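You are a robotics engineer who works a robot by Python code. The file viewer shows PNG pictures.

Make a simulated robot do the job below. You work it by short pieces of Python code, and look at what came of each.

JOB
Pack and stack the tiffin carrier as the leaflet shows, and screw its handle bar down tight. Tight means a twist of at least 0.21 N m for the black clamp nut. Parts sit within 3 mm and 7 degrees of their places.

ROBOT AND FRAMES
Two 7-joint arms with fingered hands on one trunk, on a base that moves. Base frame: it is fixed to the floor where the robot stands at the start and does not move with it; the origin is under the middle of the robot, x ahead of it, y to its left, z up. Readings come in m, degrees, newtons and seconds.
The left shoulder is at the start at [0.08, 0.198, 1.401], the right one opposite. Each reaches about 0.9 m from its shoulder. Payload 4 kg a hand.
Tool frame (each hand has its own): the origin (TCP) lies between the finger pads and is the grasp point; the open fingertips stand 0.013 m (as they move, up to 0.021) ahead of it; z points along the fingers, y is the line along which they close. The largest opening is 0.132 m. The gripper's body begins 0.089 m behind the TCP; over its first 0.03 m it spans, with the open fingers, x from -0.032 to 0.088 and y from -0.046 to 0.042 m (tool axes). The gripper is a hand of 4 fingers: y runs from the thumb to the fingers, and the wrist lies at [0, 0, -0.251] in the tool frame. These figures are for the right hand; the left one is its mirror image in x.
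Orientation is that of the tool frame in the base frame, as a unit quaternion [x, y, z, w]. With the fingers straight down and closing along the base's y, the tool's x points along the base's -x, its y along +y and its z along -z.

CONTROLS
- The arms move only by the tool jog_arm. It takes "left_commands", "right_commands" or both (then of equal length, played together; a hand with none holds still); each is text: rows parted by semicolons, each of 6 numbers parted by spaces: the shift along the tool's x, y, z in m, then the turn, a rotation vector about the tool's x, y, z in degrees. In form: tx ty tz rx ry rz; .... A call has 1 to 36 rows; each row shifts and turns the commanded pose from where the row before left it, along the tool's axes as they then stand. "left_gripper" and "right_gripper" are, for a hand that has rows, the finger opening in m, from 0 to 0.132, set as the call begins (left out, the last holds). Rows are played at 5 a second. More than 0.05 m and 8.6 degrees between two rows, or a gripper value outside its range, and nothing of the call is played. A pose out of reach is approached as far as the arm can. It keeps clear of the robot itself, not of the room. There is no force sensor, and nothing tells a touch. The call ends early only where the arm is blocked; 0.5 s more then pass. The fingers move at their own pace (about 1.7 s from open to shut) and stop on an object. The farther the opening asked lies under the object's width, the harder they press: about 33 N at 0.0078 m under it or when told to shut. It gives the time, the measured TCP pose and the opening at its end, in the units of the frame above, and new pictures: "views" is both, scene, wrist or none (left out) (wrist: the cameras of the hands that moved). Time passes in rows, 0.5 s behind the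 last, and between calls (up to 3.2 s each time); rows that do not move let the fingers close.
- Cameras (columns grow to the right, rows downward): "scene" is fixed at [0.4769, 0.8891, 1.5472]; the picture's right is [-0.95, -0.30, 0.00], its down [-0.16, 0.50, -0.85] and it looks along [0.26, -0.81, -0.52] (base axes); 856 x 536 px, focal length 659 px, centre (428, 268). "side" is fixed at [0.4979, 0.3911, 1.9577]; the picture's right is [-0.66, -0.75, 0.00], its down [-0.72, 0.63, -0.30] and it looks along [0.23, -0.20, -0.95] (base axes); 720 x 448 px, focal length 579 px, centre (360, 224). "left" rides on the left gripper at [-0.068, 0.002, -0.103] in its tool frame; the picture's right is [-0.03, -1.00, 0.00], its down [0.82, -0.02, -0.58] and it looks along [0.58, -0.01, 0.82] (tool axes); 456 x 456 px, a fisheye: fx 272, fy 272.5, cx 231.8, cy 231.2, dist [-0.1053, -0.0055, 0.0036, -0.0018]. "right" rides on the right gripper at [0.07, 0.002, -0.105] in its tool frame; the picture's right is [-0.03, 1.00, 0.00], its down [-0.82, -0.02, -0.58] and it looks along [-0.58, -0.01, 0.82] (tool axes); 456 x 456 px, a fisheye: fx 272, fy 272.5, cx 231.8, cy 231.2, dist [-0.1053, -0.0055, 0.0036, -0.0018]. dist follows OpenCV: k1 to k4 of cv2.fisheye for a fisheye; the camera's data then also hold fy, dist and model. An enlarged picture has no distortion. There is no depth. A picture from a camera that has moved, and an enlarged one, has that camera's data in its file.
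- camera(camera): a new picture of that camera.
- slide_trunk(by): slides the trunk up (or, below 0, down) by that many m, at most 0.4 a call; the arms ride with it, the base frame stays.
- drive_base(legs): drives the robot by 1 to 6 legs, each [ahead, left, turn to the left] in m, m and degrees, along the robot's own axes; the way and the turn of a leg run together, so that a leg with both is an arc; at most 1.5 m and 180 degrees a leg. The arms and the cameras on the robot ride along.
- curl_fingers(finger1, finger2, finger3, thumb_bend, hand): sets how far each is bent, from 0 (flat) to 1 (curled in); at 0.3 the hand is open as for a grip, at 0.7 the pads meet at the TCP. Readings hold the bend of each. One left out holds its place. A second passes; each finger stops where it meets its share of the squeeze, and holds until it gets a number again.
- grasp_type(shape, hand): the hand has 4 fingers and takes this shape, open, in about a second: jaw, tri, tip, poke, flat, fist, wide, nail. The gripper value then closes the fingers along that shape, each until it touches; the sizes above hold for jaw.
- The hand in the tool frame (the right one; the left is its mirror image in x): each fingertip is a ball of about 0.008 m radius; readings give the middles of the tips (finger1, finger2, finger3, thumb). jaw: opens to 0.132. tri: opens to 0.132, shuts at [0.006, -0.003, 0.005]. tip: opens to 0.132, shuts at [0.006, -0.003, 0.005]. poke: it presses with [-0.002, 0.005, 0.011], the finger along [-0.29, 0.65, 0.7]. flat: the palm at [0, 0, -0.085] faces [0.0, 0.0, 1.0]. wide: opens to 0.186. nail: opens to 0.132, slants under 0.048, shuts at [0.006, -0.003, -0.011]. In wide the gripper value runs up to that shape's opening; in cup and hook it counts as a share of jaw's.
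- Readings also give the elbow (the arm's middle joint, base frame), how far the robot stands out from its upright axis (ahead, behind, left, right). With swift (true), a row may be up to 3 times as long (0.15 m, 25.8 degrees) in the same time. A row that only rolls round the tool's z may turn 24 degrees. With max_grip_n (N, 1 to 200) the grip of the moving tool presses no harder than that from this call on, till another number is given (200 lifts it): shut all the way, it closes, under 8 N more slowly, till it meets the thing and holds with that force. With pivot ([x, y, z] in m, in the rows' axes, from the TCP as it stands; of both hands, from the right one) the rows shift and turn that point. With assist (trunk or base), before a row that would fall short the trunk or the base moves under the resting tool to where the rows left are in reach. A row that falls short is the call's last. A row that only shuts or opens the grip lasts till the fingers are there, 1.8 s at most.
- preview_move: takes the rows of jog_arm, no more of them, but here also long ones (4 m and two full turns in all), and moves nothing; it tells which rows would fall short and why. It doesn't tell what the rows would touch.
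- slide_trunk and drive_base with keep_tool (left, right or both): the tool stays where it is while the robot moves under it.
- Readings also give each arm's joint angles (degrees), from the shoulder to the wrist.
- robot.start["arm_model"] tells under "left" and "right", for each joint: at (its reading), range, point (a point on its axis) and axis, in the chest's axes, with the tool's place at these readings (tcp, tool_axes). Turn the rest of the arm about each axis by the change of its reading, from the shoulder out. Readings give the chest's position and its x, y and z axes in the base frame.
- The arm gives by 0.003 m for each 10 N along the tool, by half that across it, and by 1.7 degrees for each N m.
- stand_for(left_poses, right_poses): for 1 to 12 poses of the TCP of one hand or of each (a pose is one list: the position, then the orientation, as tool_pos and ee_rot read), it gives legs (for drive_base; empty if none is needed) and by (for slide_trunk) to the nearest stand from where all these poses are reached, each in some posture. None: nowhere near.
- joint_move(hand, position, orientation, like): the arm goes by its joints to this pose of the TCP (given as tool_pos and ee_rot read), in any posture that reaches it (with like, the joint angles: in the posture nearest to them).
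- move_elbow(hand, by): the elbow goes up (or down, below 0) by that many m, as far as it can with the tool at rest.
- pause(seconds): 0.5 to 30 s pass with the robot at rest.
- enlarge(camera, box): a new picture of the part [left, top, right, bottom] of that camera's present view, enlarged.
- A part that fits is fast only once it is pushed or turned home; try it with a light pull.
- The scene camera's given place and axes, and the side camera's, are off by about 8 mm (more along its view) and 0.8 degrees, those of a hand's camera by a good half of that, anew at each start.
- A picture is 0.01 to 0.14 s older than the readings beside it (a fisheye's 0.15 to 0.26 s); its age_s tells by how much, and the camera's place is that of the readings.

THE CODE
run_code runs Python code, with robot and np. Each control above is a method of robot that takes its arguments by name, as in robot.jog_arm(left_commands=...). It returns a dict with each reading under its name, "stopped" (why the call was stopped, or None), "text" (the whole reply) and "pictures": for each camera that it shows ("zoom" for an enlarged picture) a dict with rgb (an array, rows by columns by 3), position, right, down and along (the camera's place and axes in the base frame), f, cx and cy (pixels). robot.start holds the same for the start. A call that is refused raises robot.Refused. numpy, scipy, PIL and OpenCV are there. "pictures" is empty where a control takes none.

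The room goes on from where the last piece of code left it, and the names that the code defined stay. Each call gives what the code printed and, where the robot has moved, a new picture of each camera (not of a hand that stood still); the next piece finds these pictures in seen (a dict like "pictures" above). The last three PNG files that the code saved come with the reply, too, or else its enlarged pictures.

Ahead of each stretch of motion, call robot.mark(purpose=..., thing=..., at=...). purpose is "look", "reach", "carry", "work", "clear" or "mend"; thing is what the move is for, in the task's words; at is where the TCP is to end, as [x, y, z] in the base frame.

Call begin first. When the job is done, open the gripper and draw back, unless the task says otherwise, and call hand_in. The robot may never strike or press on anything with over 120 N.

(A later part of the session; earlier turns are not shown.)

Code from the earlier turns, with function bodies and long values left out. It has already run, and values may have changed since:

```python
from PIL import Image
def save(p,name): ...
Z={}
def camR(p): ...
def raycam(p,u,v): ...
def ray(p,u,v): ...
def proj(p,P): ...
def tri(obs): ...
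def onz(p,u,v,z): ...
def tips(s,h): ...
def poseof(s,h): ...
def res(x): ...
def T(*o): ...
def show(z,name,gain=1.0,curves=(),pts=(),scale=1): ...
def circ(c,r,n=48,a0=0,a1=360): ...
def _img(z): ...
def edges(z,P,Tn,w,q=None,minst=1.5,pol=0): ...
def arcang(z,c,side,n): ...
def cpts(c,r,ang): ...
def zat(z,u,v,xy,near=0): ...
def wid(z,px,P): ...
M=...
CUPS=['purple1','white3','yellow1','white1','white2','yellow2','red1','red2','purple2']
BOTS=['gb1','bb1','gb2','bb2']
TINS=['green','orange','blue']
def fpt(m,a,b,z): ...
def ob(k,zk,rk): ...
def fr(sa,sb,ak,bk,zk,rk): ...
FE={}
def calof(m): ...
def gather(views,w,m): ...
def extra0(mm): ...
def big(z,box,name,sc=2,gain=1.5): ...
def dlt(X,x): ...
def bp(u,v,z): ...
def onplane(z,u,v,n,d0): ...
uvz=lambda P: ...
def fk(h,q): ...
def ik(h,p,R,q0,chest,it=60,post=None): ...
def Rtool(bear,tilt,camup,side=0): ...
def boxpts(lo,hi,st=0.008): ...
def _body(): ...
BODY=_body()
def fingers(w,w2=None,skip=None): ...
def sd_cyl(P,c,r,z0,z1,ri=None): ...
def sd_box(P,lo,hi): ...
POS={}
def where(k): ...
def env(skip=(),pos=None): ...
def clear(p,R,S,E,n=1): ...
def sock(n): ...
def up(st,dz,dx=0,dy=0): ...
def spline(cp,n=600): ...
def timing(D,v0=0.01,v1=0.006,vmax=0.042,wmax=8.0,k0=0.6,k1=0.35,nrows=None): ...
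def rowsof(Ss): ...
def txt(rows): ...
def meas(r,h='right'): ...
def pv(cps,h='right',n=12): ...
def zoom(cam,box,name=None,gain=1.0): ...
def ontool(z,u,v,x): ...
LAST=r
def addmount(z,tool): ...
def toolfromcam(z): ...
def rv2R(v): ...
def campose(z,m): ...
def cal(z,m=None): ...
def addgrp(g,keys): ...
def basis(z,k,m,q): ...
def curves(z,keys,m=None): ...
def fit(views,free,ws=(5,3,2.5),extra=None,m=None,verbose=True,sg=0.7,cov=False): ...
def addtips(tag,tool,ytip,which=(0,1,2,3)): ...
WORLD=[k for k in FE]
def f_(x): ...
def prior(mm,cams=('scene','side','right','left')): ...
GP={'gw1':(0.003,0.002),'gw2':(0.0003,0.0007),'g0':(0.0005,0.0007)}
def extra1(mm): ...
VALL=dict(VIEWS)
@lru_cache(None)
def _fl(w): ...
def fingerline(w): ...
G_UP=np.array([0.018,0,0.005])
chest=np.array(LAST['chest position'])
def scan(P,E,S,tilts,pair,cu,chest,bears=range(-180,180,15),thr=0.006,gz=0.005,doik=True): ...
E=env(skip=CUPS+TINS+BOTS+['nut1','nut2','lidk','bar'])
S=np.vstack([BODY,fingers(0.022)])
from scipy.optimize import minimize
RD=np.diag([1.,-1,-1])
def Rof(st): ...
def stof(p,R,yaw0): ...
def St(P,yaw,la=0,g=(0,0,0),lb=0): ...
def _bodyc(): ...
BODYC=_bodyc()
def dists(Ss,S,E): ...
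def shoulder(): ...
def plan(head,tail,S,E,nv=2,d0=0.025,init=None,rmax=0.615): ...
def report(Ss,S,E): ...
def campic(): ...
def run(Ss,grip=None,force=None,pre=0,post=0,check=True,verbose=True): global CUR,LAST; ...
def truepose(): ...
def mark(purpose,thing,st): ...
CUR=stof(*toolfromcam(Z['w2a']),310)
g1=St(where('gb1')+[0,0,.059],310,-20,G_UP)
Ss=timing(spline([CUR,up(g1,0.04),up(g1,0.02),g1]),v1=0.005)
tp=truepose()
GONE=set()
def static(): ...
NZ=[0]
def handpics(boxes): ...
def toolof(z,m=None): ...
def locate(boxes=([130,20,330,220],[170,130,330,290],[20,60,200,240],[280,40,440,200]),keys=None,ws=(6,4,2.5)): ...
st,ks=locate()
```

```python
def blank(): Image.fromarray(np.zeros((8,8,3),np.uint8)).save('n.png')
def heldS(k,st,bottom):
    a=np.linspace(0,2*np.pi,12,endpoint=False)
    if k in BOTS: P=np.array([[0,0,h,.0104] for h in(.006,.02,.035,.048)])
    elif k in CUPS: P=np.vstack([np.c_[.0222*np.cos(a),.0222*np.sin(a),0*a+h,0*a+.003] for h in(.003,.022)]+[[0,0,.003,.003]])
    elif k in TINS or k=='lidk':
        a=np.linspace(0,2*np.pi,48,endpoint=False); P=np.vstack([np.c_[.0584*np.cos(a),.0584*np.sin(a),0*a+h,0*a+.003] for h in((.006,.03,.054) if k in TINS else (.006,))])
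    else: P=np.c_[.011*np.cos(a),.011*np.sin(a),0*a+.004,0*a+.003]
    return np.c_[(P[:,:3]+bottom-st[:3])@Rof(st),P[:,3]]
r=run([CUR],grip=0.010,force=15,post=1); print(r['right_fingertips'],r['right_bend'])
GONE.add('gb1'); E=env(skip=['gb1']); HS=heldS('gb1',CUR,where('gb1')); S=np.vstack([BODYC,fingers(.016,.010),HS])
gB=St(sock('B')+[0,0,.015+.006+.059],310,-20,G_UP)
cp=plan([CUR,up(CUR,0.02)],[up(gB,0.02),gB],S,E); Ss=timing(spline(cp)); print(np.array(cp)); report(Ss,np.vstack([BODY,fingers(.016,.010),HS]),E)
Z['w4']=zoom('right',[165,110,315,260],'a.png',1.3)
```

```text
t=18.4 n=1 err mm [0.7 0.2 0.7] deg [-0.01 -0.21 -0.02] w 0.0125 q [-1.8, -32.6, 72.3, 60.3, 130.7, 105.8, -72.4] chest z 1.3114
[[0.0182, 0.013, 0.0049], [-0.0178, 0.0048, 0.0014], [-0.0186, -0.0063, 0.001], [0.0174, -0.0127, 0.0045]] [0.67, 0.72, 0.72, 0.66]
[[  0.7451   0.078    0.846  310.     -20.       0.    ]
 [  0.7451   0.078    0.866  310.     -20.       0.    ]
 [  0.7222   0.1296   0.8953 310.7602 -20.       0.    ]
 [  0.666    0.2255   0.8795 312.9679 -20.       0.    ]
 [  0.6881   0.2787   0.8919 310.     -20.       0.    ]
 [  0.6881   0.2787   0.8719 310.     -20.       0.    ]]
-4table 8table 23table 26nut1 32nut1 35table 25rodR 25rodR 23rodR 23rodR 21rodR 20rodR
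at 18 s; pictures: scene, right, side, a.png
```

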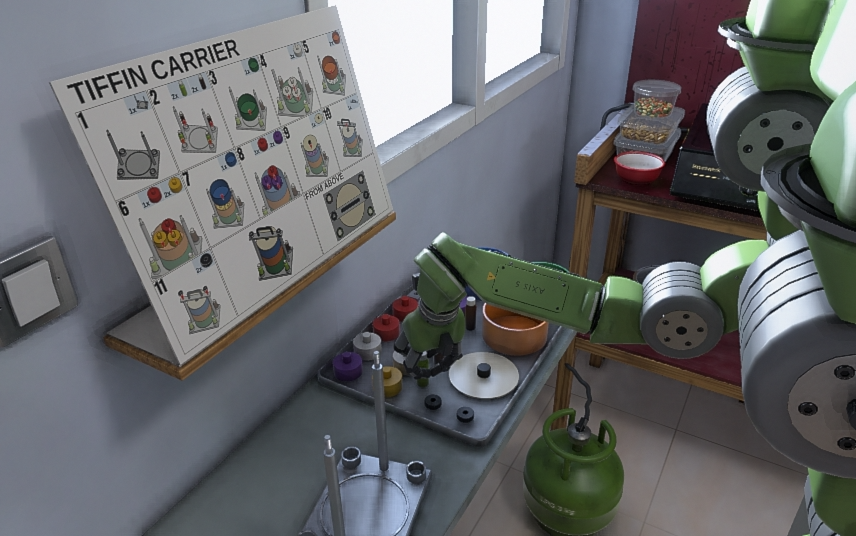

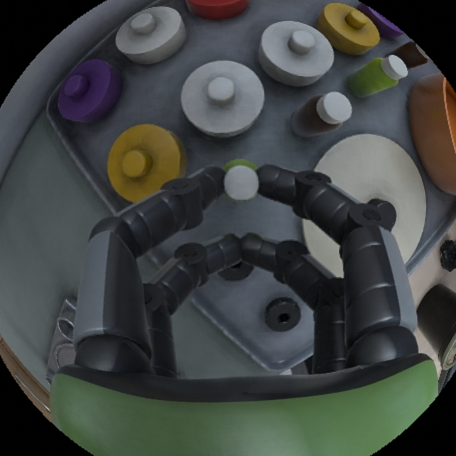

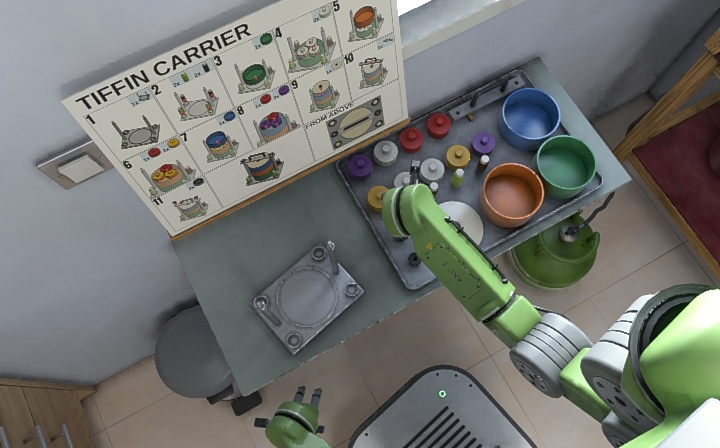

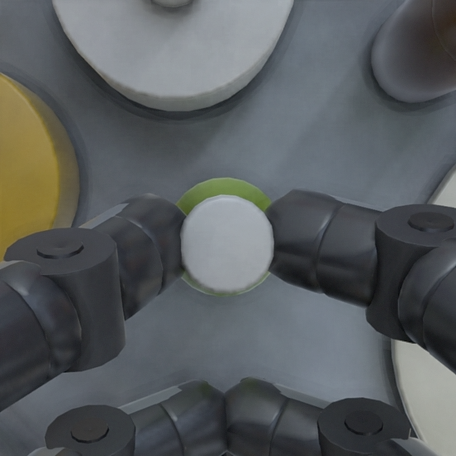

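```python
mark('carry','green bottle',gB); run(Ss)
def basis0(z,k,m,q,_b=basis):
    f=FE[k]
    if isinstance(f[1],dict) and 'line' in f[1]:
        c,r=f[0](m); l=c-q['position']; l[2]=0; D=np.linalg.norm(l); l/=D; sg=f[1]['line']; sn=min(r/D,0.99)
        e=np.cross([0,0,1.],l)*sg*np.sqrt(1-sn*sn)-l*sn; h=np.linspace(-1,1,8)*f[1]['h']/r
        return c,r,e+np.outer(h,[0,0,1.]),np.tile([0,0,1.],(8,1))*(-sg)
    return _b(z,k,m,q)
basis=basis0
def hc(h,r,t='h'): return lambda m:(np.array([m[t+'x']+m[t+'tx']*h,m[t+'y']+m[t+'ty']*h,m[t+'z']+h]),m[r] if isinstance(r,str) else r)
M.update(hx=0,hy=0,hz=0,htx=0,hty=0,bot_r=0.0104)
FE['hb.cap']=(hc(.0644,'cap_r'),'far',0);FE['hb.capb']=(hc(.0539,'cap_r'),'near',0);FE['hb.sh']=(hc(.049,'bot_r'),'near',0);FE['hb.bot']=(hc(.001,0.0098),'near',0)
for i,h in enumerate((.009,.019,.03,.041)):
    for sg in(1,-1): FE[f'hb.l{i}{sg}']=(hc(h,'bot_r'),{'line':sg,'h':.004},0)
HBL=[k for k in FE if k.startswith('hb.l')]
def boxat(cam,P,half,asp=1.0):
    p=dict(seen[cam]) if cam!='right' else campic(); p['cam']=cam; u,v=proj(cal(p),P)[0]; H,W=p['rgb'].shape[:2]
    u=np.clip(u,half*asp,W-half*asp);v=np.clip(v,half,H-half); return [u-half*asp,v-half,u+half*asp,v+half]
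b=CUR[:3]+Rof(CUR)@G_UP-[0,0,.059]; M.update(hx=b[0],hy=b[1],hz=b[2],htx=0,hty=0)
Z['s5']=zoom('scene',boxat('scene',b+[0,0,.02],45,1.6)); Z['d5']=zoom('side',boxat('side',b,38,1.6))
st,ks=locate(([165,110,315,260],[130,20,330,220],[20,20,220,220]))
show(Z['s5'],'a.png',1.3,curves(Z['s5'],HBL+['hb.bot','hb.cap','sockB.ro'])); show(Z[ks[0]],'b.png',1.3,curves(Z[ks[0]],['hb.cap','hb.sh','hb.bot','sockB.ro','sockB.ri']))
```

```text
t=21.1 n=11 err mm [ 1.4  0.1 -1.1] deg [ 0.3   0.01 -0.12] w 0.0117 q [-35.6, -30.5, 75.0, 58.6, 115.5, 125.5, -53.0] chest z 1.3122
n 282 median 0.89 inl 0.57
cam off [-0.6 -0.4  0.8 -0.6 -0.8 -0.9] seen-cmd mm [ 0.5 -0.2 -0.4] [ 0.25  0.06 -0.1 ]
at 21 s; pictures: scene, right, side, a.png, b.png
```

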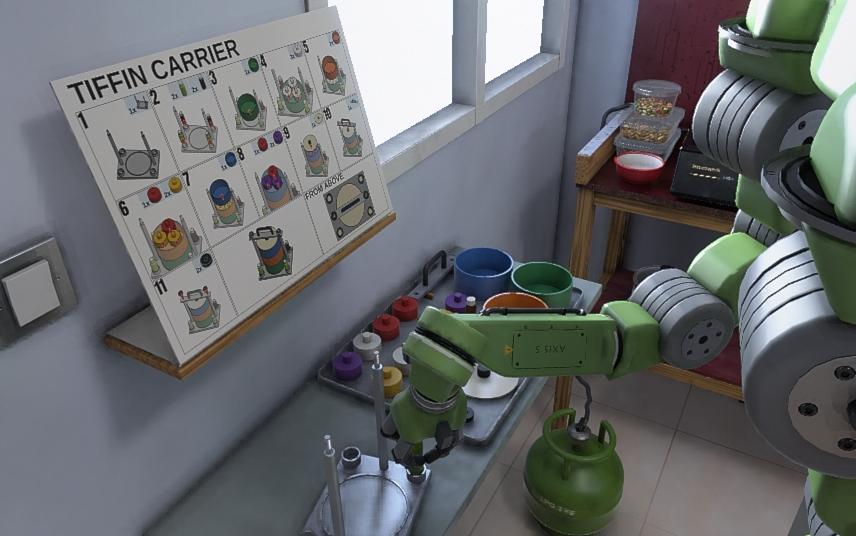

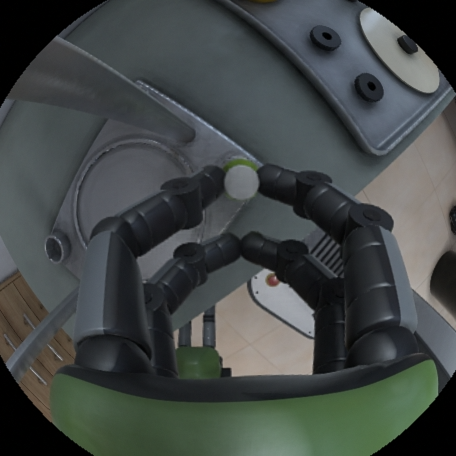

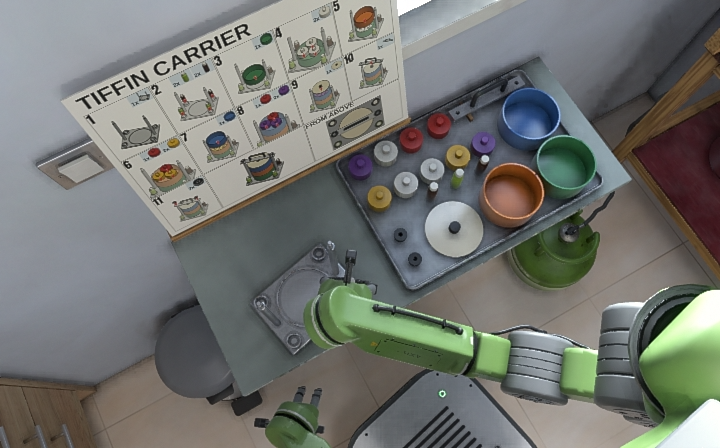

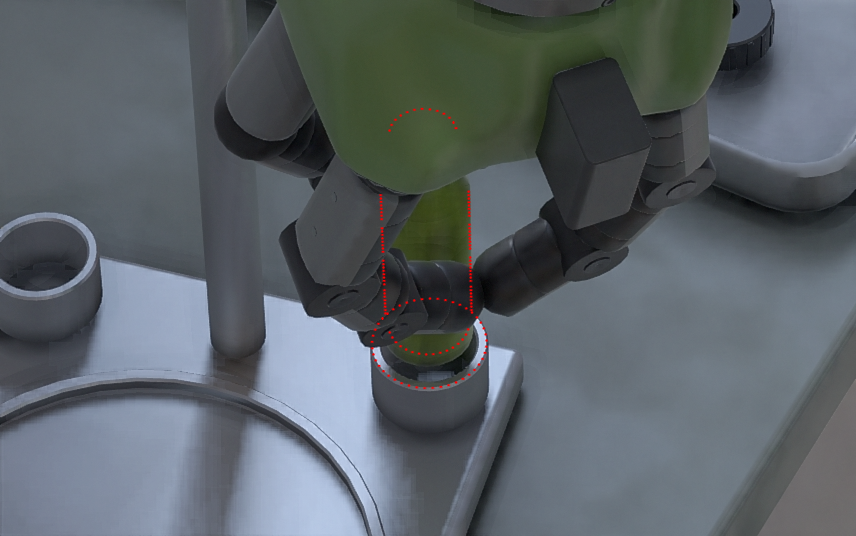

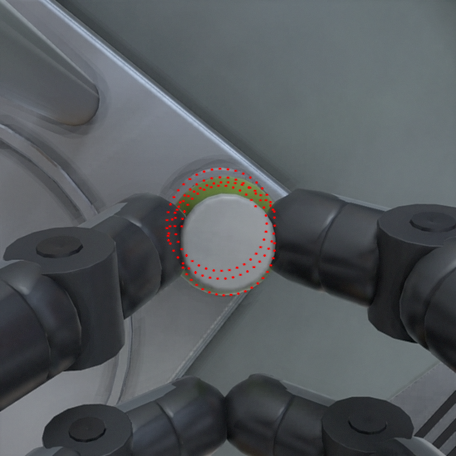

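```python
M['hz']=b[2]-0.0015; M['hx']=b[0]-0.0005; M['hy']=b[1]+0.001
FE['hb.shf']=(hc(.049,'bot_r'),(-50,50),0);FE['hb.capa']=(hc(.0635,'cap_r'),(125,235),0);FE['hb.botn']=(hc(.001,0.0098),(-50,70),0)
def fith(views,z0,sz=0.0007,ws=(7,4,2.5),stilt=0.02,more=(),ex=None):
    fr_=['hx','hy','hz','htx','hty']+list(more)
    m,rep=fit(views,fr_,ws=ws,extra=lambda mm:[(mm['hz']-z0)/sz,mm['htx']/stilt,mm['hty']/stilt]+(ex(mm) if ex else []),verbose=False)
    for k in fr_: M[k]=m[k]
    print([x[1:] for x in rep]); print('sd mm',[round(m['_sd'][k]*1000,1) for k in fr_],'tilt deg',np.degrees([m['htx'],m['hty']]).round(1))
    return np.array([m['hx'],m['hy'],m['hz']])
hb=fith({'s5':['hb.l2-1','hb.l21','hb.l31','hb.l3-1','hb.botn'],ks[0]:['hb.capa','hb.shf']},b[2]-0.0015)
print((hb-sock('B'))*1000)
show(Z['s5'],'a.png',1.6,curves(Z['s5'],HBL+['hb.botn'])); show(Z[ks[0]],'b.png',1.3,curves(Z[ks[0]],['hb.capa','hb.shf','sockB.ro']))
```

```text
[('hb.l2-1', 8, 0.15), ('hb.l21', 8, 0.73), ('hb.l3-1', 8, 0.35), ('hb.botn', 16, 0.48), ('hb.capa', 18, 0.57), ('hb.shf', 21, 0.78)]
sd mm [np.float64(0.2), np.float64(0.4), np.float64(0.5), np.float64(4.9), np.float64(8.3)] tilt deg [ 0.5 -1.4]
[-0.8941  1.9819 19.0625]
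at 21 s; pictures: a.png, b.png
```

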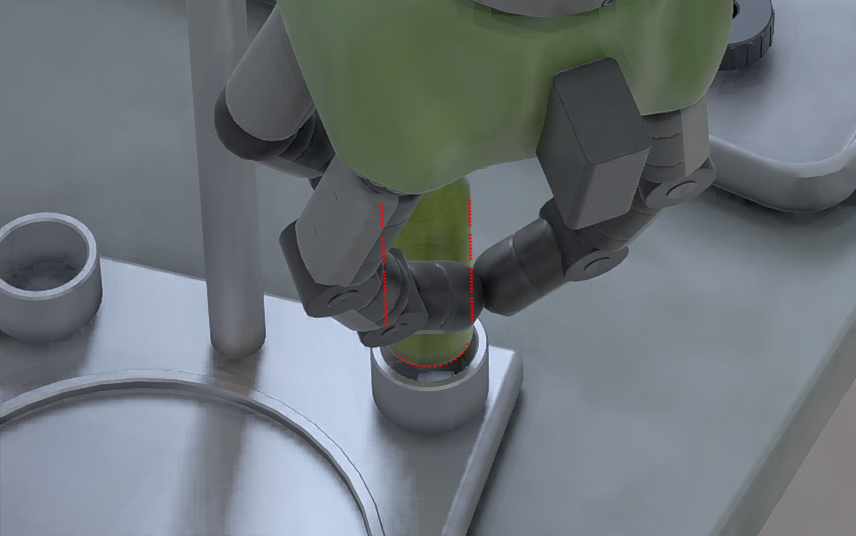

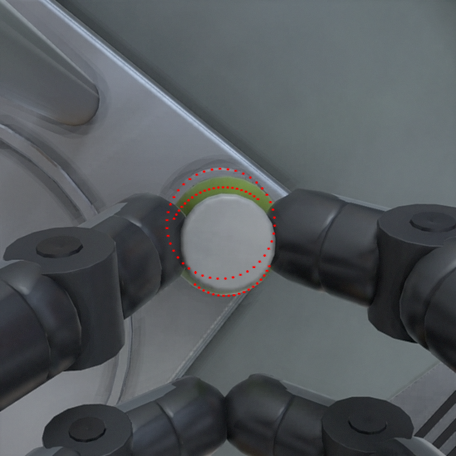

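```python
e=up(CUR,-0.0192,0.0005,-0.0014)
Ss=np.array([CUR,up(e,0.0172),up(e,0.012),up(e,0.007),up(e,0.003),e])
mark('carry','green bottle',e); run(Ss)
Z['s6']=zoom('scene',boxat('scene',sock('B')+[0,0,.03],45,1.6),'a.png',1.6)
```

```text
t=22.6 n=5 err mm [ 0.8  1.3 -1. ] deg [-0.22 -0.04 -0.11] w 0.0116 q [-35.4, -29.2, 71.6, 58.7, 117.4, 122.5, -50.0] chest z 1.3122
at 23 s; pictures: scene, right, side, a.png
```

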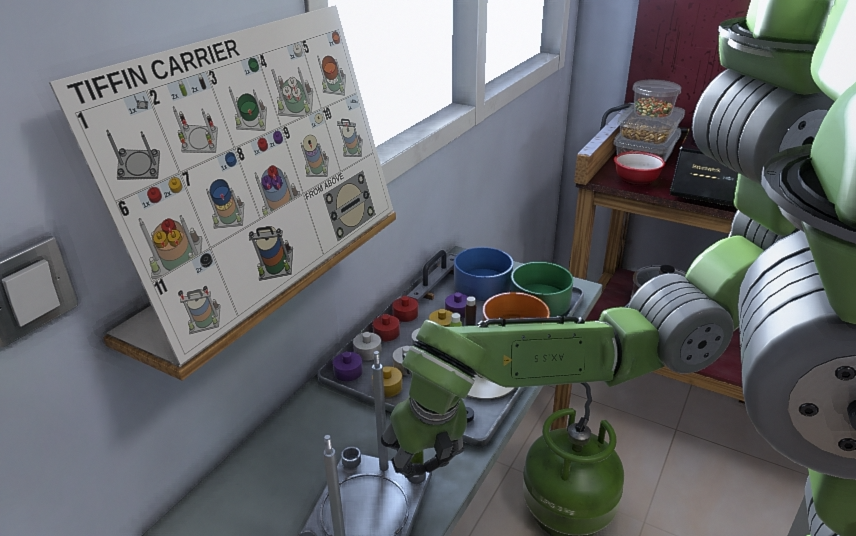

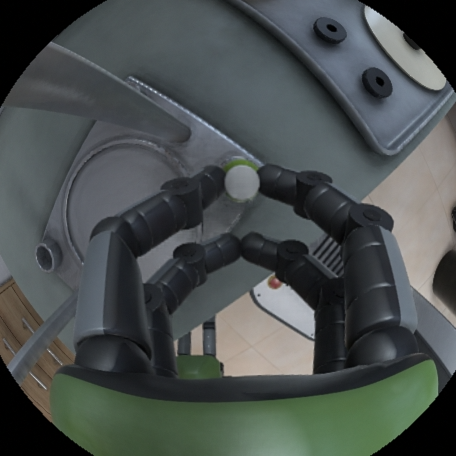

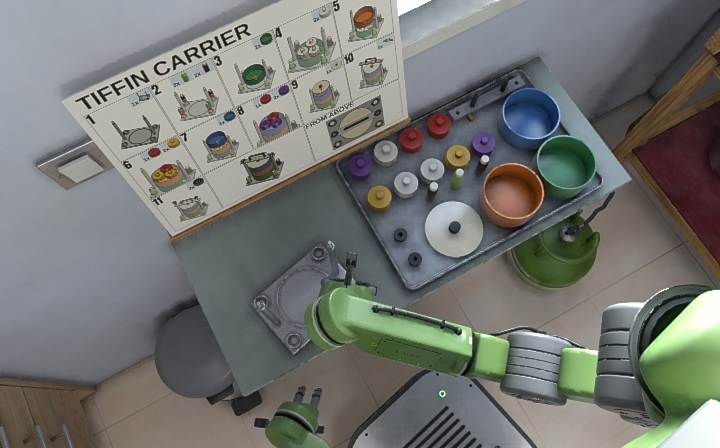

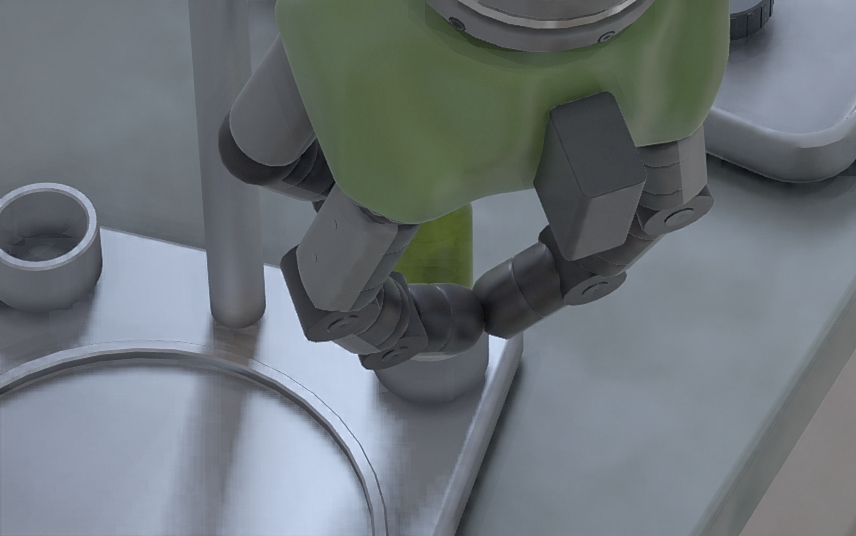

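```python
POS['gb1']=sock('B')
chest=np.array(LAST['chest position'])
scan(where('bb1')+[0,0,.059],env(skip=['bb1']),np.vstack([BODY,fingers(.028)]),(36,),'up',1,chest,bears=range(90,180,10),thr=0.004)
Eo=env(skip=['bb1'])
for t in(33,36,39):
    for yw in(261,263,265):
        g=St(sock('A')+[0,0,.059],yw,-t,G_UP); q,e,_=ik('right',g[:3],Rof(g),LAST['right_joint angles'],chest,200)
        print(t,yw,clear(g[:3],Rof(g),np.vstack([BODY,fingers(.022)]),Eo,2),clear(g[:3]+[0,0,.05],Rof(g),np.vstack([BODY,fingers(.022)]),Eo,1),q.round(0),round(e,4))
g2=St(where('bb1')+[0,0,.059],300,-36,G_UP)
S=np.vstack([BODYC,fingers(.028)]);E=env()
cp=plan([CUR,up(CUR,0.02)],[up(g2,0.025),g2],S,E); Ss=timing(spline(cp)); report(Ss,np.vstack([BODY,fingers(.028)]),E)
def jsim(Ss,show_=True):
    q=np.array(LAST['right_joint angles'],float); ch=np.array(LAST['chest position']); worst=1;out=[]
    for st in Ss:
        q,e,pts=ik('right',st[:3],Rof(st),q,ch,30); side=min(-(pts[2,1]-ch[1]),-(pts[3,1]-ch[1]) if pts[3,0]-ch[0]<0.1 else 1); out.append(np.r_[q,e*1000,side*1000])
    out=np.array(out)
    if show_: print('q end',out[-1,:7].round(0),'max J5,J6',out[:,4].max().round(0),out[:,5].max().round(0),'J7',out[:,6].min().round(0),out[:,6].max().round(0),'err',out[:,7].max().round(1),'side',out[:,8].min().round(0))
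    return out
jsim(Ss); blank()
```

```text
tilt 36 90:6(92,136,-57) 100:9(98,128,-60) 110:14(105,119,-64) 120:19(112,111,-70) 130:25(121,103,-76) 140:25(131,96,-86) 150:20(141,91,-97) 160:15(152,88,-112) 170:10(161,89,-128)
33 261 [(5.4, 'ledge'), (9.1, 'rodR')] (-0.001212710578072991, 'ledge') [-30.  39.  24.  19. 108. 129.  -8.] 0.0
33 263 [(7.9, 'rodR'), (10.2, 'ledge')] (0.00415586487789333, 'ledge') [-31.  37.  26.  20. 107. 129. -10.] 0.0
33 265 [(6.8, 'rodR'), (15.1, 'ledge')] (0.006783891586937452, 'rodR') [-31.  34.  29.  20. 107. 129. -12.] 0.0
36 261 [(9.7, 'rodR'), (10.0, 'ledge')] (-0.0007347991060901518, 'ledge') [-31.  45.  17.  17. 107. 128.  -6.] 0.0
36 263 [(8.5, 'rodR'), (14.9, 'ledge')] (0.00500988783832073, 'ledge') [-32.  42.  20.  18. 106. 128.  -8.] 0.0002
36 265 [(7.3, 'rodR'), (17.2, 'rodL')] (0.00734941332124694, 'rodR') [-32.  39.  23.  18. 105. 128. -10.] 0.0
39 261 [(10.3, 'rodR'), (15.7, 'ledge')] (-0.00016450838838117515, 'ledge') [-32.  53.   6.  16. 106. 126.  -3.] 0.0
39 263 [(9.1, 'rodR'), (20.5, 'ledge')] (0.005930331620005495, 'ledge') [-32.  48.  12.  16. 105. 127.  -5.] 0.0001
39 265 [(7.9, 'rodR'), (16.6, 'rodL')] (0.007903786373578763, 'rodR') [-33.  45.  16.  17. 104. 127.  -7.] 0.0
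6gb1 6gb1 12gb1 19gb1 32gb1 53rodR 48nut2 46nut1 27bb1 14bb1 8bb1 6bb1 5bb1
q end [ -3. -35.  65.  66. 119.  95. -55.] max J5,J6 119.0 125.0 J7 -58.0 -50.0 err 0.2 side 194.0
at 23 s; pictures: n.png
```

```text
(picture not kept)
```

```python
mark('clear','green bottle',up(CUR,0.02)); run([CUR],grip=0.028,post=1)
mark('reach','brown bottle',g2); run(Ss)
r=robot.move_elbow(hand='right',by=-0.06); LAST=r; print(r['stopped'],r['right_joint angles'],r['right_elbow'],(stof(*meas(r),CUR[3])-CUR).round(4))
st,ks=locate(); VALL.update({k:static() for k in ks}); GP[Z[ks[0]]['grp']]=(0.0008,0.001)
Z['w']=zoom('right',[165,110,315,260],'a.png',1.3); Z['s']=zoom('scene',boxat('scene',sock('B')+[0,0,.03],45,1.6)); 
b=sock('B'); M.update(hx=b[0],hy=b[1],hz=b[2],htx=0,hty=0); show(Z['s'],'b.png',1.4,curves(Z['s'],HBL+['hb.cap','hb.capb']))
```

```text
t=24.0 n=1 err mm [-0.3  0.3 -1.3] deg [-0.22  0.01  0.04] w 0.0288 q [-35.4, -29.3, 71.5, 58.7, 117.5, 122.5, -50.0] chest z 1.3121
t=26.8 n=12 err mm [ 0.7 -1.1 -2.6] deg [ 0.18 -0.06 -0.18] w 0.0286 q [-2.2, -35.6, 65.2, 66.4, 119.6, 94.7, -54.7] chest z 1.3114
None [-2.3, -30.2, 54.4, 76.1, 117.9, 99.4, -59.0] [0.3529, 0.1313, 1.0235] [ 0.0007 -0.0009 -0.0023  0.1813 -0.0646 -0.1758]
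n 973 median 0.14 inl 0.93
cam off [-0.6 -0.1 -0.   0.9  0.9 -1.7] seen-cmd mm [ 0.1 -0.4 -1.2] [ 0.09  0.1  -0.15]
at 28 s; pictures: scene, right, side, a.png, b.png
```

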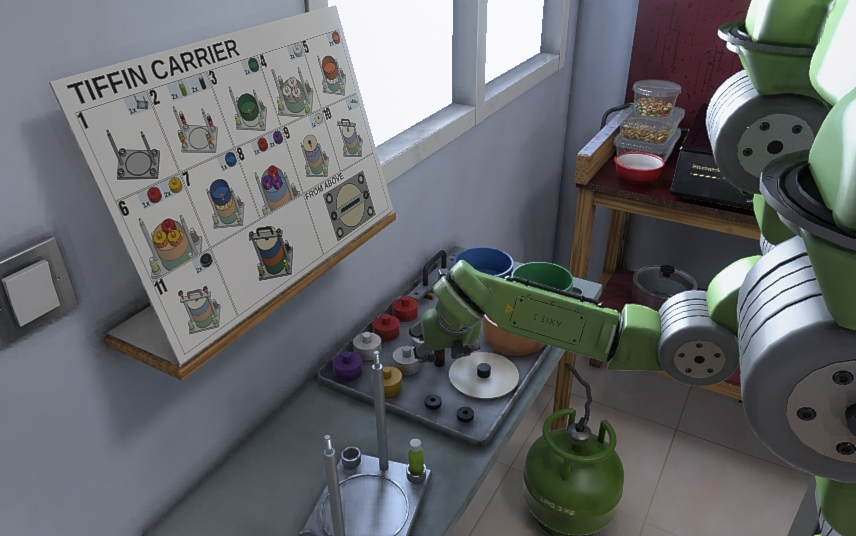

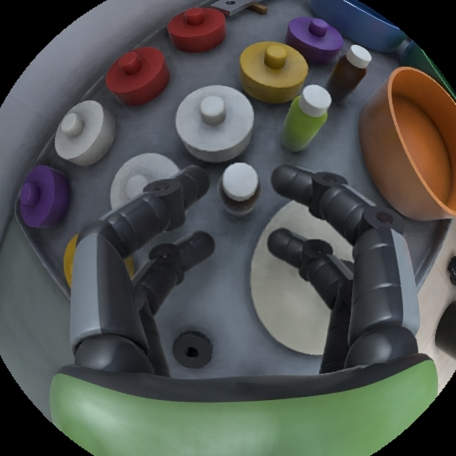

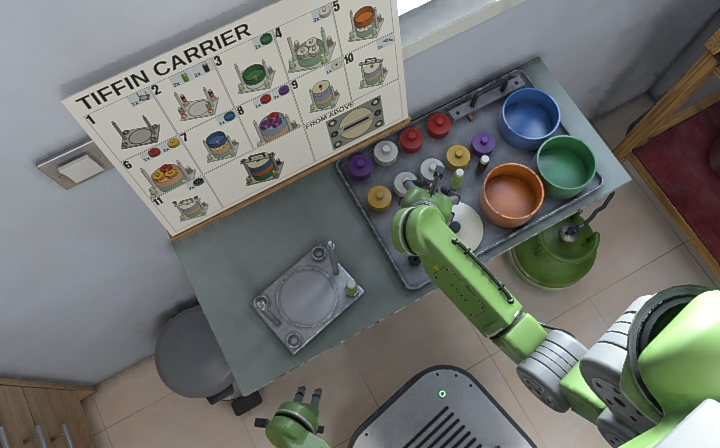

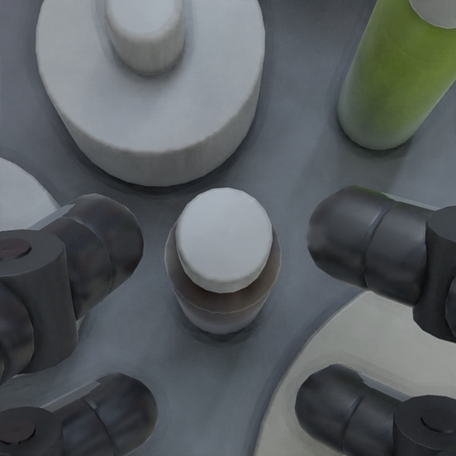

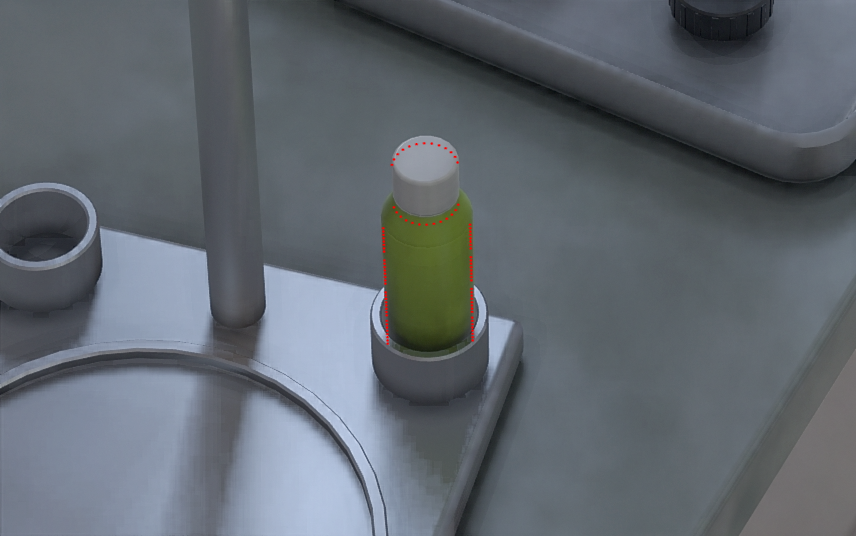

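```python
Z['d']=zoom('side',boxat('side',b+[0,0,.03],38,1.6)); M['hz']+=0.002
hb=fith({'s':HBL[2:]+['hb.cap','hb.capb'],'d':['hb.cap']+HBL[4:]},b[2]+.002,sz=0.01); print((hb-sock('B'))*1000)
show(Z['d'],'b.png',1.4,curves(Z['d'],['hb.cap']+HBL[4:]))
r=run([CUR],grip=0.010,force=15,post=1); print(r['right_fingertips'])
GONE.add('bb1'); E=env(skip=['bb1']); HS=heldS('bb1',CUR,where('bb1')); S=np.vstack([BODYC,fingers(.012,.001),HS])
gA=St(sock('A')+[0,0,.015+.006+.058],264.5,-36,G_UP)
cp=plan([CUR,up(CUR,0.02)],[up(gA,0.02),gA],S,E,nv=3,rmax=0.63,init=[up(CUR,.12,-.02,0.1),up(gA,.17,-.07,0.03),up(gA,.10,-.005,0.0)]); Ss=timing(spline(cp)); print(np.array(cp)); report(Ss,np.vstack([BODY,fingers(.012,.001),HS]),E); jsim(Ss)
Z['w']=zoom('right',[165,110,315,260],'a.png',1.3)
```

```text
[('hb.l11', 8, 1.6), ('hb.l1-1', 8, 1.05), ('hb.l21', 8, 1.15), ('hb.l2-1', 8, 1.61), ('hb.l31', 8, 2.07), ('hb.l3-1', 8, 1.66), ('hb.cap', 13, 0.28), ('hb.capb', 13, 0.09), ('hb.cap', 10, 0.48), ('hb.l21', 8, 0.24), ('hb.l2-1', 8, 1.81), ('hb.l31', 8, 1.32), ('hb.l3-1', 8, 2.2)]
sd mm [np.float64(0.2), np.float64(0.4), np.float64(0.3), np.float64(5.0), np.float64(8.6)] tilt deg [-0.1 -0.3]
[0.0253 0.0269 2.253 ]
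t=29.4 n=1 err mm [ 0.8 -1.  -2.4] deg [ 0.18 -0.06 -0.18] w 0.012 q [-2.2, -30.2, 54.4, 76.1, 117.9, 99.4, -59.0] chest z 1.3081
[[0.0181, 0.0126, 0.0044], [-0.0178, 0.0063, 0.0017], [-0.0179, -0.0051, 0.0016], [0.0178, -0.0128, 0.0041]]
[[  0.7353   0.0186   0.8409 300.     -36.       0.    ]
 [  0.7353   0.0186   0.8609 300.     -36.       0.    ]
 [  0.6627   0.1419   0.9465 288.8391 -36.       0.    ]
 [  0.6742   0.325    0.9743 283.3564 -36.       0.    ]
 [  0.811    0.3164   0.9762 272.087  -36.       0.    ]
 [  0.8035   0.2836   0.8859 264.5    -36.       0.    ]
 [  0.8035   0.2836   0.8659 264.5    -36.       0.    ]]
-4table 8table 22lidk 42lidk 62nut1 66rodR 54rodR 40rodR 27rodR 30rodR 28rodL 23rodR 24rodL 23rodL 17ledge 12ledge 10ledge 10ledge 11rodR
q end [-32.  42.   7.  43.  91. 146. -28.] max J5,J6 117.0 162.0 J7 -65.0 -28.0 err 0.0 side 139.0
at 29 s; pictures: scene, right, side, b.png, a.png
```

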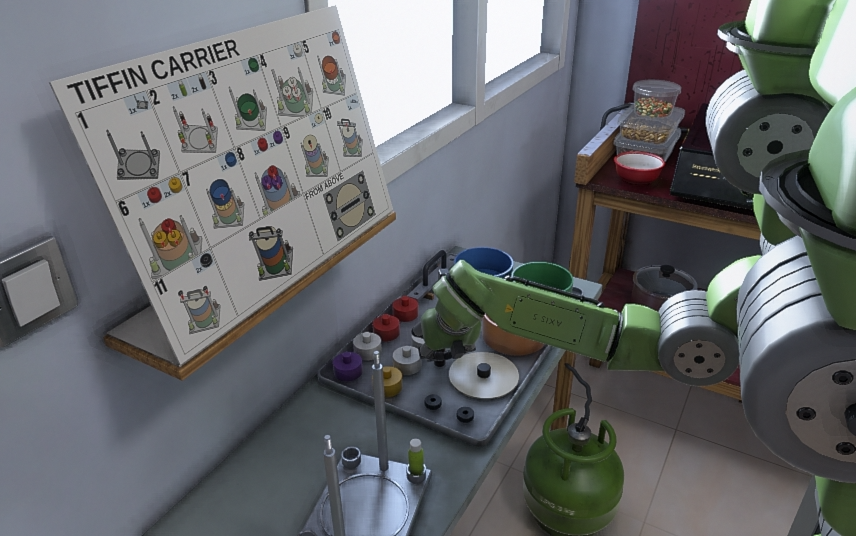

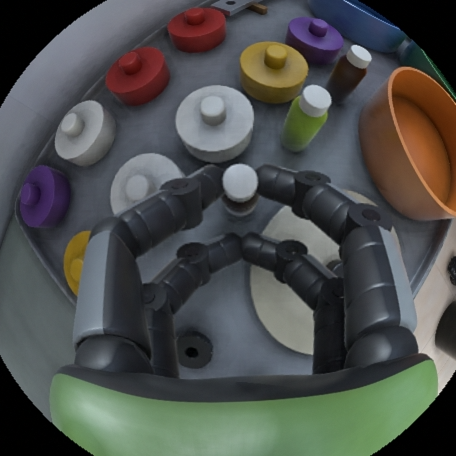

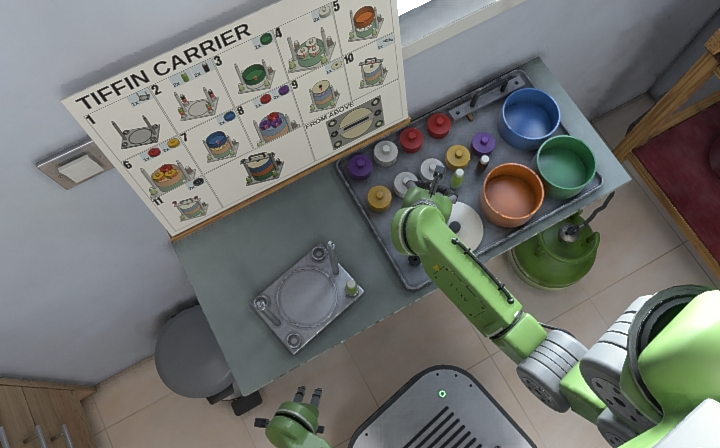

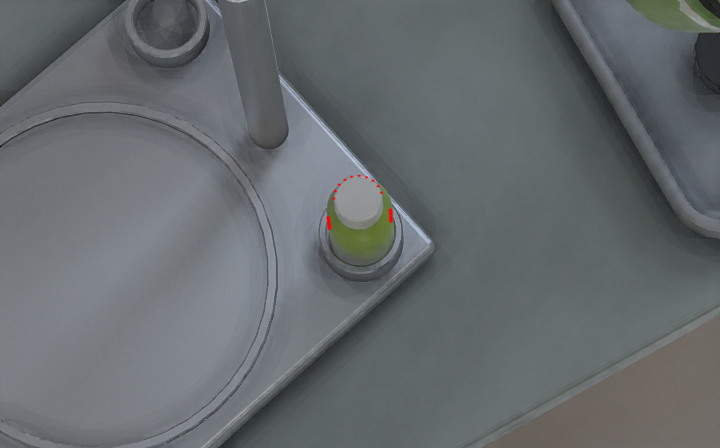

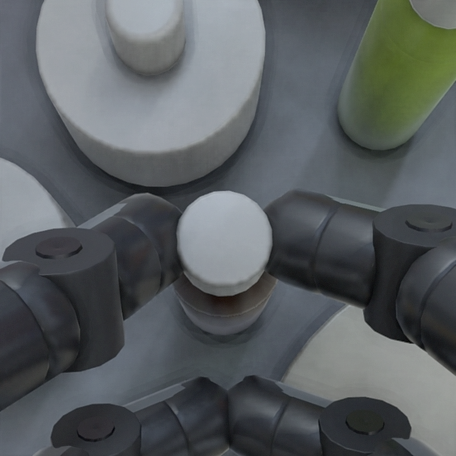

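```python
def sock(n): 
    sa,sb={'A':(1,-1),'B':(-1,-1),'C':(1,1),'D':(-1,1)}[n]; return fpt(M,sa*M['sock_a'],sb*M['sock_b'],M['sock_z']-0.0128)
POS['gb1']=sock('B'); M['bot_r']=0.0108
def jsim(Ss,show_=True,E=None):
    q=np.array(LAST['right_joint angles'],float); ch=np.array(LAST['chest position']); out=[]; E=E or env(); fa=[]
    for st in Ss:
        q,e,pts=ik('right',st[:3],Rof(st),q,ch,30); side=-(pts[2,1]-ch[1]) if pts[2,0]-ch[0]<0.079 else 0.2
        W=st[:3]-0.251*Rof(st)[:,2]; P=W+np.linspace(0.1,1,15)[:,None]*(pts[3]-W)
        fa.append(min((float(f(P).min())-0.047,k) for k,f in E.items())); out.append(np.r_[q,e*1000,side*1000])
    out=np.array(out)
    if show_: print('q end',out[-1,:7].round(0),'max J5,J6',out[:,4].max().round(0),out[:,5].max().round(0),'J7',out[:,6].min().round(0),out[:,6].max().round(0),'err',out[:,7].max().round(1),'side',out[:,8].min().round(0),'forearm',round(min(fa)[0]*1000),min(fa)[1])
    return out
Sf=np.vstack([BODY,fingers(.022)]);Eo=env(skip=['bb1'])
for t in(27,30,33,36):
    for yw in(263,266,269):
        g=St(sock('A')+[0,0,.058],yw,-t,G_UP); print(t,yw,clear(g[:3],Rof(g),Sf,Eo,3),end=' '); jsim([g,g])
# forearm outline against the model, in the present pictures
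q=np.array(LAST['right_joint angles']);_,_,pts,axs=fk('right',q);pts=pts+LAST['chest position'];W=CUR[:3]-0.251*Rof(CUR)[:,2]
a5=axs[4];e1=np.cross(a5,[0,0,1]);e1/=np.linalg.norm(e1);e2=np.cross(a5,e1);an=np.linspace(0,6.28,40)
cv=[W-a5*d+.047*(np.outer(np.cos(an),e1)+np.outer(np.sin(an),e2)) for d in(.03,.07,.11,.15)]
show(zoom('scene',[400,240,640,390]),'a.png',1.2,cv,[W]);show(zoom('side',[360,180,540,330]),'b.png',1.2,cv,[W])
```

```text
27 263 [(3.2, 'ledge'), (6.7, 'rodR'), (7.6, 'leaflet')] q end [-29.  30.  29.  32. 107. 135. -18.] max J5,J6 107.0 135.0 J7 -18.0 -18.0 err 0.0 side 200.0 forearm 36 ledge
27 266 [(5.1, 'rodR'), (10.0, 'ledge'), (13.9, 'leaflet')] q end [-29.  27.  31.  33. 107. 134. -20.] max J5,J6 107.0 134.0 J7 -20.0 -20.0 err 0.0 side 200.0 forearm 35 rodL
27 269 [(3.4, 'rodR'), (16.7, 'ledge'), (20.3, 'leaflet')] q end [-30.  25.  33.  34. 107. 133. -22.] max J5,J6 107.0 133.0 J7 -22.0 -22.0 err 0.0 side 200.0 forearm 32 rodL
30 263 [(6.0, 'ledge'), (7.3, 'rodR'), (11.7, 'leaflet')] q end [-30.  33.  26.  30. 105. 135. -16.] max J5,J6 105.0 135.0 J7 -16.0 -16.0 err 0.1 side 200.0 forearm 29 rodL
30 266 [(5.7, 'rodR'), (13.2, 'ledge'), (18.4, 'leaflet')] q end [-30.  30.  28.  31. 105. 134. -19.] max J5,J6 105.0 134.0 J7 -19.0 -19.0 err 0.0 side 200.0 forearm 26 rodL
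30 269 [(4.1, 'rodR'), (16.8, 'rodL'), (20.3, 'ledge')] q end [-31.  28.  31.  32. 105. 133. -21.] max J5,J6 105.0 133.0 J7 -21.0 -21.0 err 0.0 side 200.0 forearm 23 rodL
33 263 [(7.9, 'rodR'), (9.7, 'ledge'), (16.7, 'leaflet')] q end [-31.  37.  22.  27. 104. 134. -15.] max J5,J6 104.0 134.0 J7 -15.0 -15.0 err 0.0 side 200.0 forearm 21 rodL
33 266 [(6.2, 'rodR'), (17.2, 'ledge'), (17.8, 'rodL')] q end [-31.  34.  25.  28. 103. 134. -17.] max J5,J6 103.0 134.0 J7 -17.0 -17.0 err 0.1 side 200.0 forearm 18 rodL
33 269 [(4.6, 'rodR'), (11.4, 'rodL'), (24.6, 'ledge')] q end [-32.  31.  28.  29. 103. 133. -20.] max J5,J6 103.0 133.0 J7 -20.0 -20.0 err 0.0 side 200.0 forearm 15 rodL
36 263 [(8.5, 'rodR'), (14.3, 'ledge'), (22.2, 'rodL')] q end [-32.  41.  17.  25. 102. 133. -13.] max J5,J6 102.0 133.0 J7 -13.0 -13.0 err 0.0 side 200.0 forearm 15 rodL
36 266 [(6.8, 'rodR'), (14.9, 'rodL'), (21.9, 'ledge')] q end [-32.  38.  21.  26. 101. 133. -15.] max J5,J6 101.0 133.0 J7 -15.0 -15.0 err 0.0 side 200.0 forearm 10 rodL
36 269 [(5.1, 'rodR'), (7.7, 'rodL'), (29.6, 'ledge')] q end [-33.  34.  24.  27. 101. 133. -18.] max J5,J6 101.0 133.0 J7 -18.0 -18.0 err 0.1 side 200.0 forearm 7 rodL
at 29 s; pictures: a.png, b.png
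```

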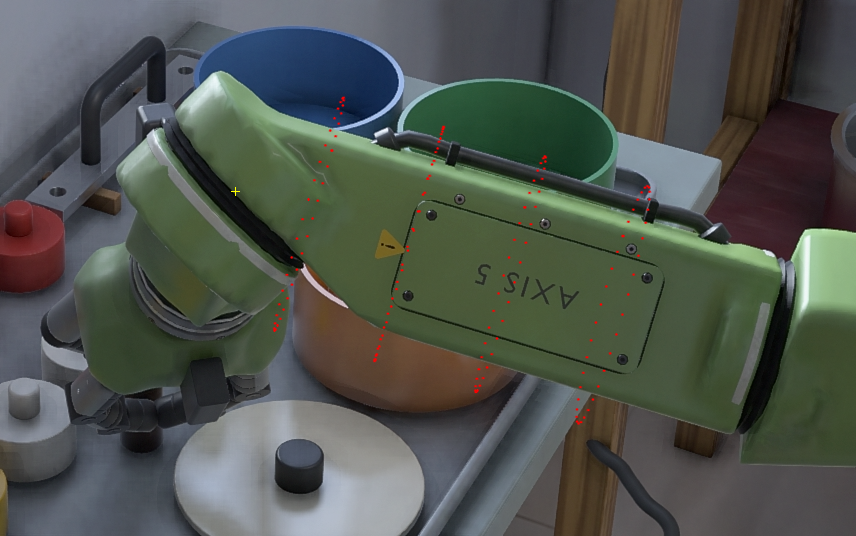

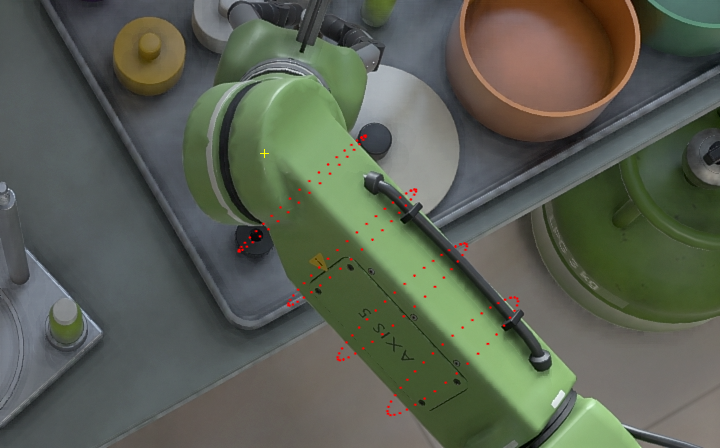

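```python
gA=St(sock('A')+[0,0,.0128+.005+.059],263,-36,G_UP)
cp=plan([CUR,up(CUR,0.02)],[up(gA,0.012),gA],S,E,nv=3,rmax=0.63,init=cp[2:5]); Ss=timing(spline(cp),k1=0.25); d=report(Ss[1:],np.vstack([BODY,fingers(.012,.001),HS]),E); o=jsim(Ss); assert d>0.005
mark('carry','brown bottle',gA); run(Ss)
b=CUR[:3]+Rof(CUR)@G_UP-[0,0,.058]; M.update(hx=b[0],hy=b[1],hz=b[2],htx=0,hty=0)
Z['s5']=zoom('scene',boxat('scene',b+[0,0,.02],45,1.6)); Z['d5']=zoom('side',boxat('side',b,38,1.6))
st,ks=locate(([165,110,315,260],[130,20,330,220],[260,100,440,280]),keys=[k for k in static() if k.startswith(('sock','ring'))]+['nut1.hole','nut2.hole','yellow1.top','yellow1.bot','purple1.top','purple1.bot'])
show(Z['d5'],'a.png',1.3,curves(Z['d5'],HBL+['hb.bot','hb.cap','sockA.ro'])); show(Z[ks[0]],'b.png',1.3,curves(Z[ks[0]],['hb.cap','hb.bot','sockA.ro']),scale=2)
```

```text
7table 19lidk 33lidk 42nut1 56nut2 48rodR 30rodR 24rodR 26rodR 24rodL 22rodR 24rodL 23ledge 19ledge 12ledge 9ledge 7ledge 6ledge 7ledge
q end [-32.  44.   5.  42.  91. 146. -26.] max J5,J6 117.0 161.0 J7 -62.0 -26.0 err 0.2 side 200.0 forearm 25 rodL
t=33.9 n=19 err mm [ 2.  -0.2 -1.3] deg [ 0.09 -0.24 -0.29] w 0.011 q [-31.6, 38.2, 20.6, 27.9, 97.3, 139.2, -18.7] chest z 1.3113
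n 321 median 0.66 inl 0.62
cam off [-0.3 -0.7  0.5 -0.4  0.2  1.4] seen-cmd mm [ 0.7  0.6 -0.6] [ 0.11 -0.22 -0.35]
at 34 s; pictures: scene, right, side, a.png, b.png
```

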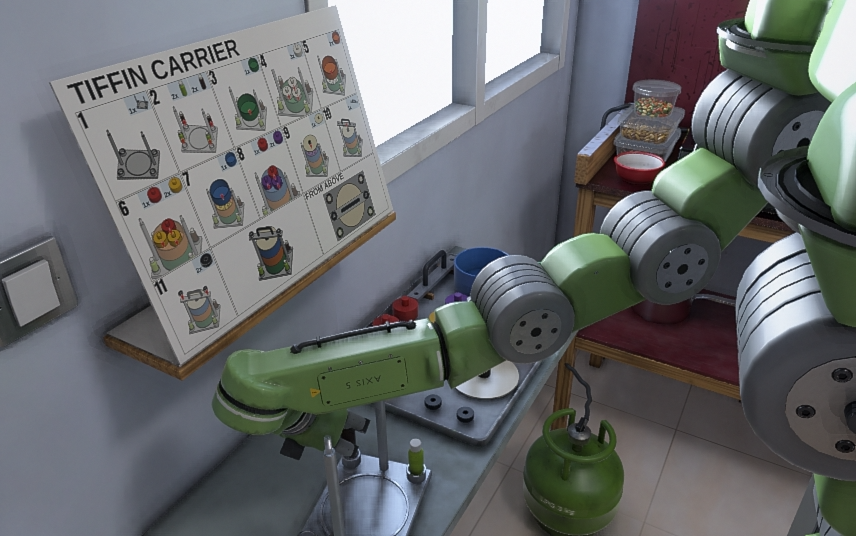

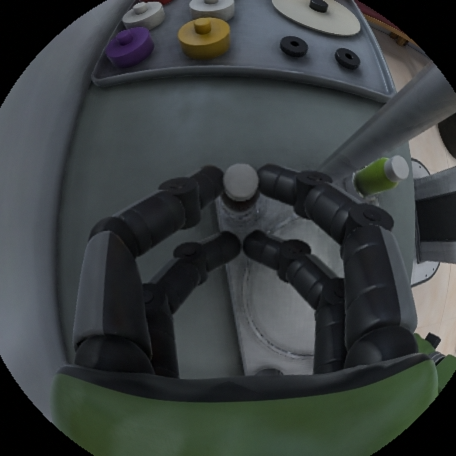

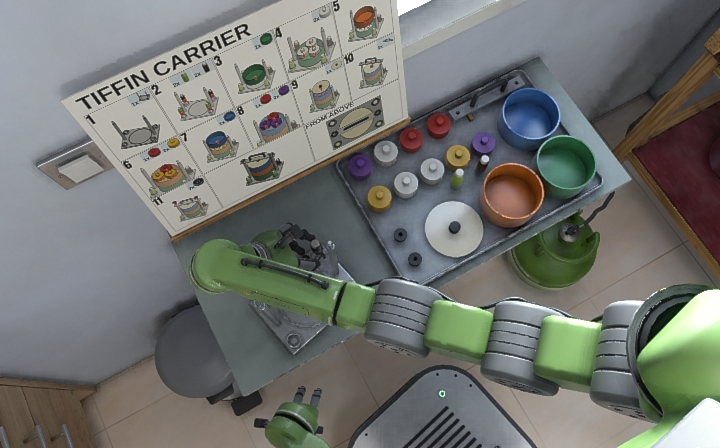

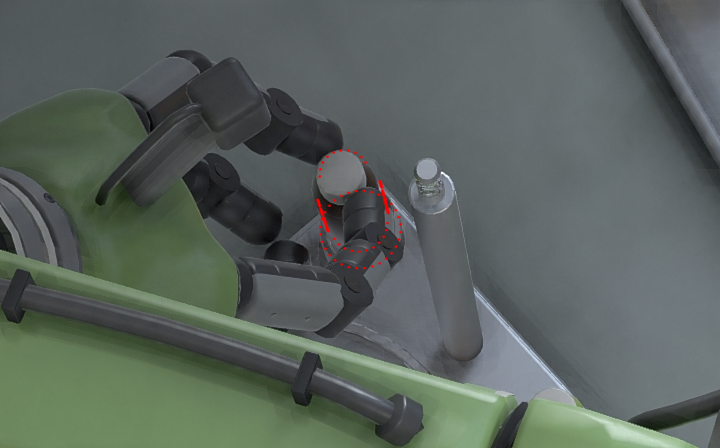

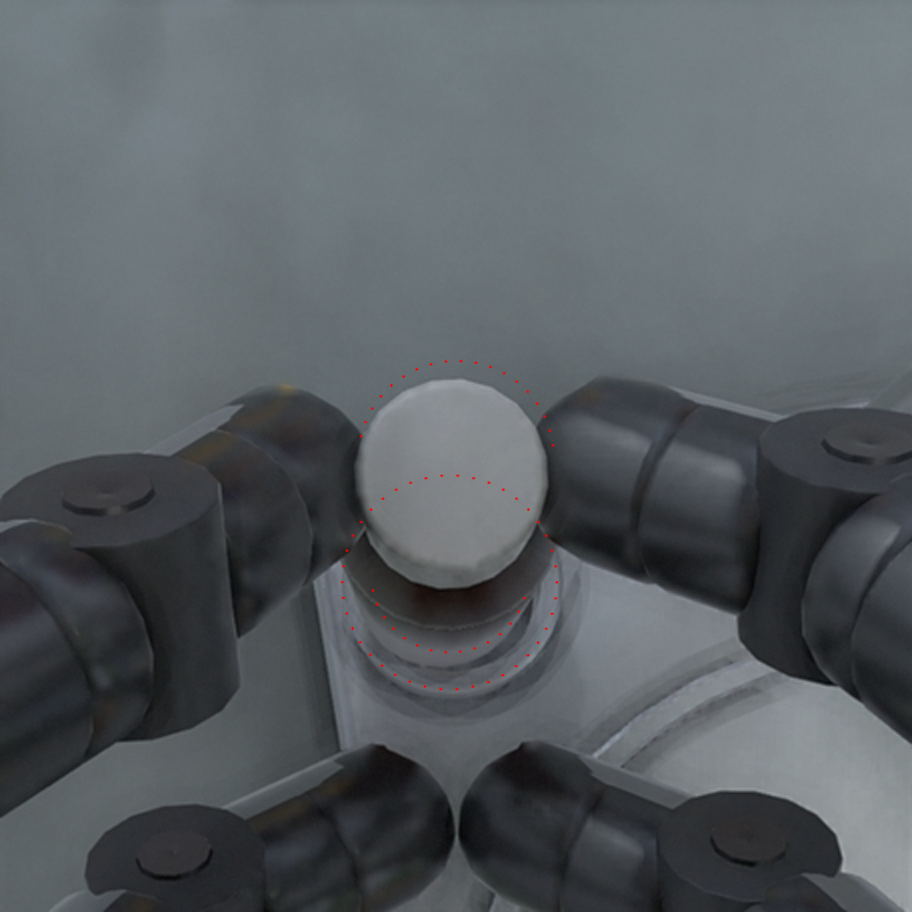

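```python
e=up(CUR,-0.0175,-0.0005,-0.001)
Ss=np.array([CUR,up(e,0.0155),up(e,0.011),up(e,0.006),up(e,0.002),e])
mark('carry','brown bottle',e); run(Ss)
Z['w']=zoom('right',[165,110,315,260],'a.png',1.3)
```

```text
t=36.1 n=5 err mm [ 0.5 -1.1  0.5] deg [ 0.18 -0.21 -0.26] w 0.0104 q [-31.4, 39.5, 16.3, 28.8, 100.1, 135.7, -15.2] chest z 1.3113
at 36 s; pictures: scene, right, side, a.png
```

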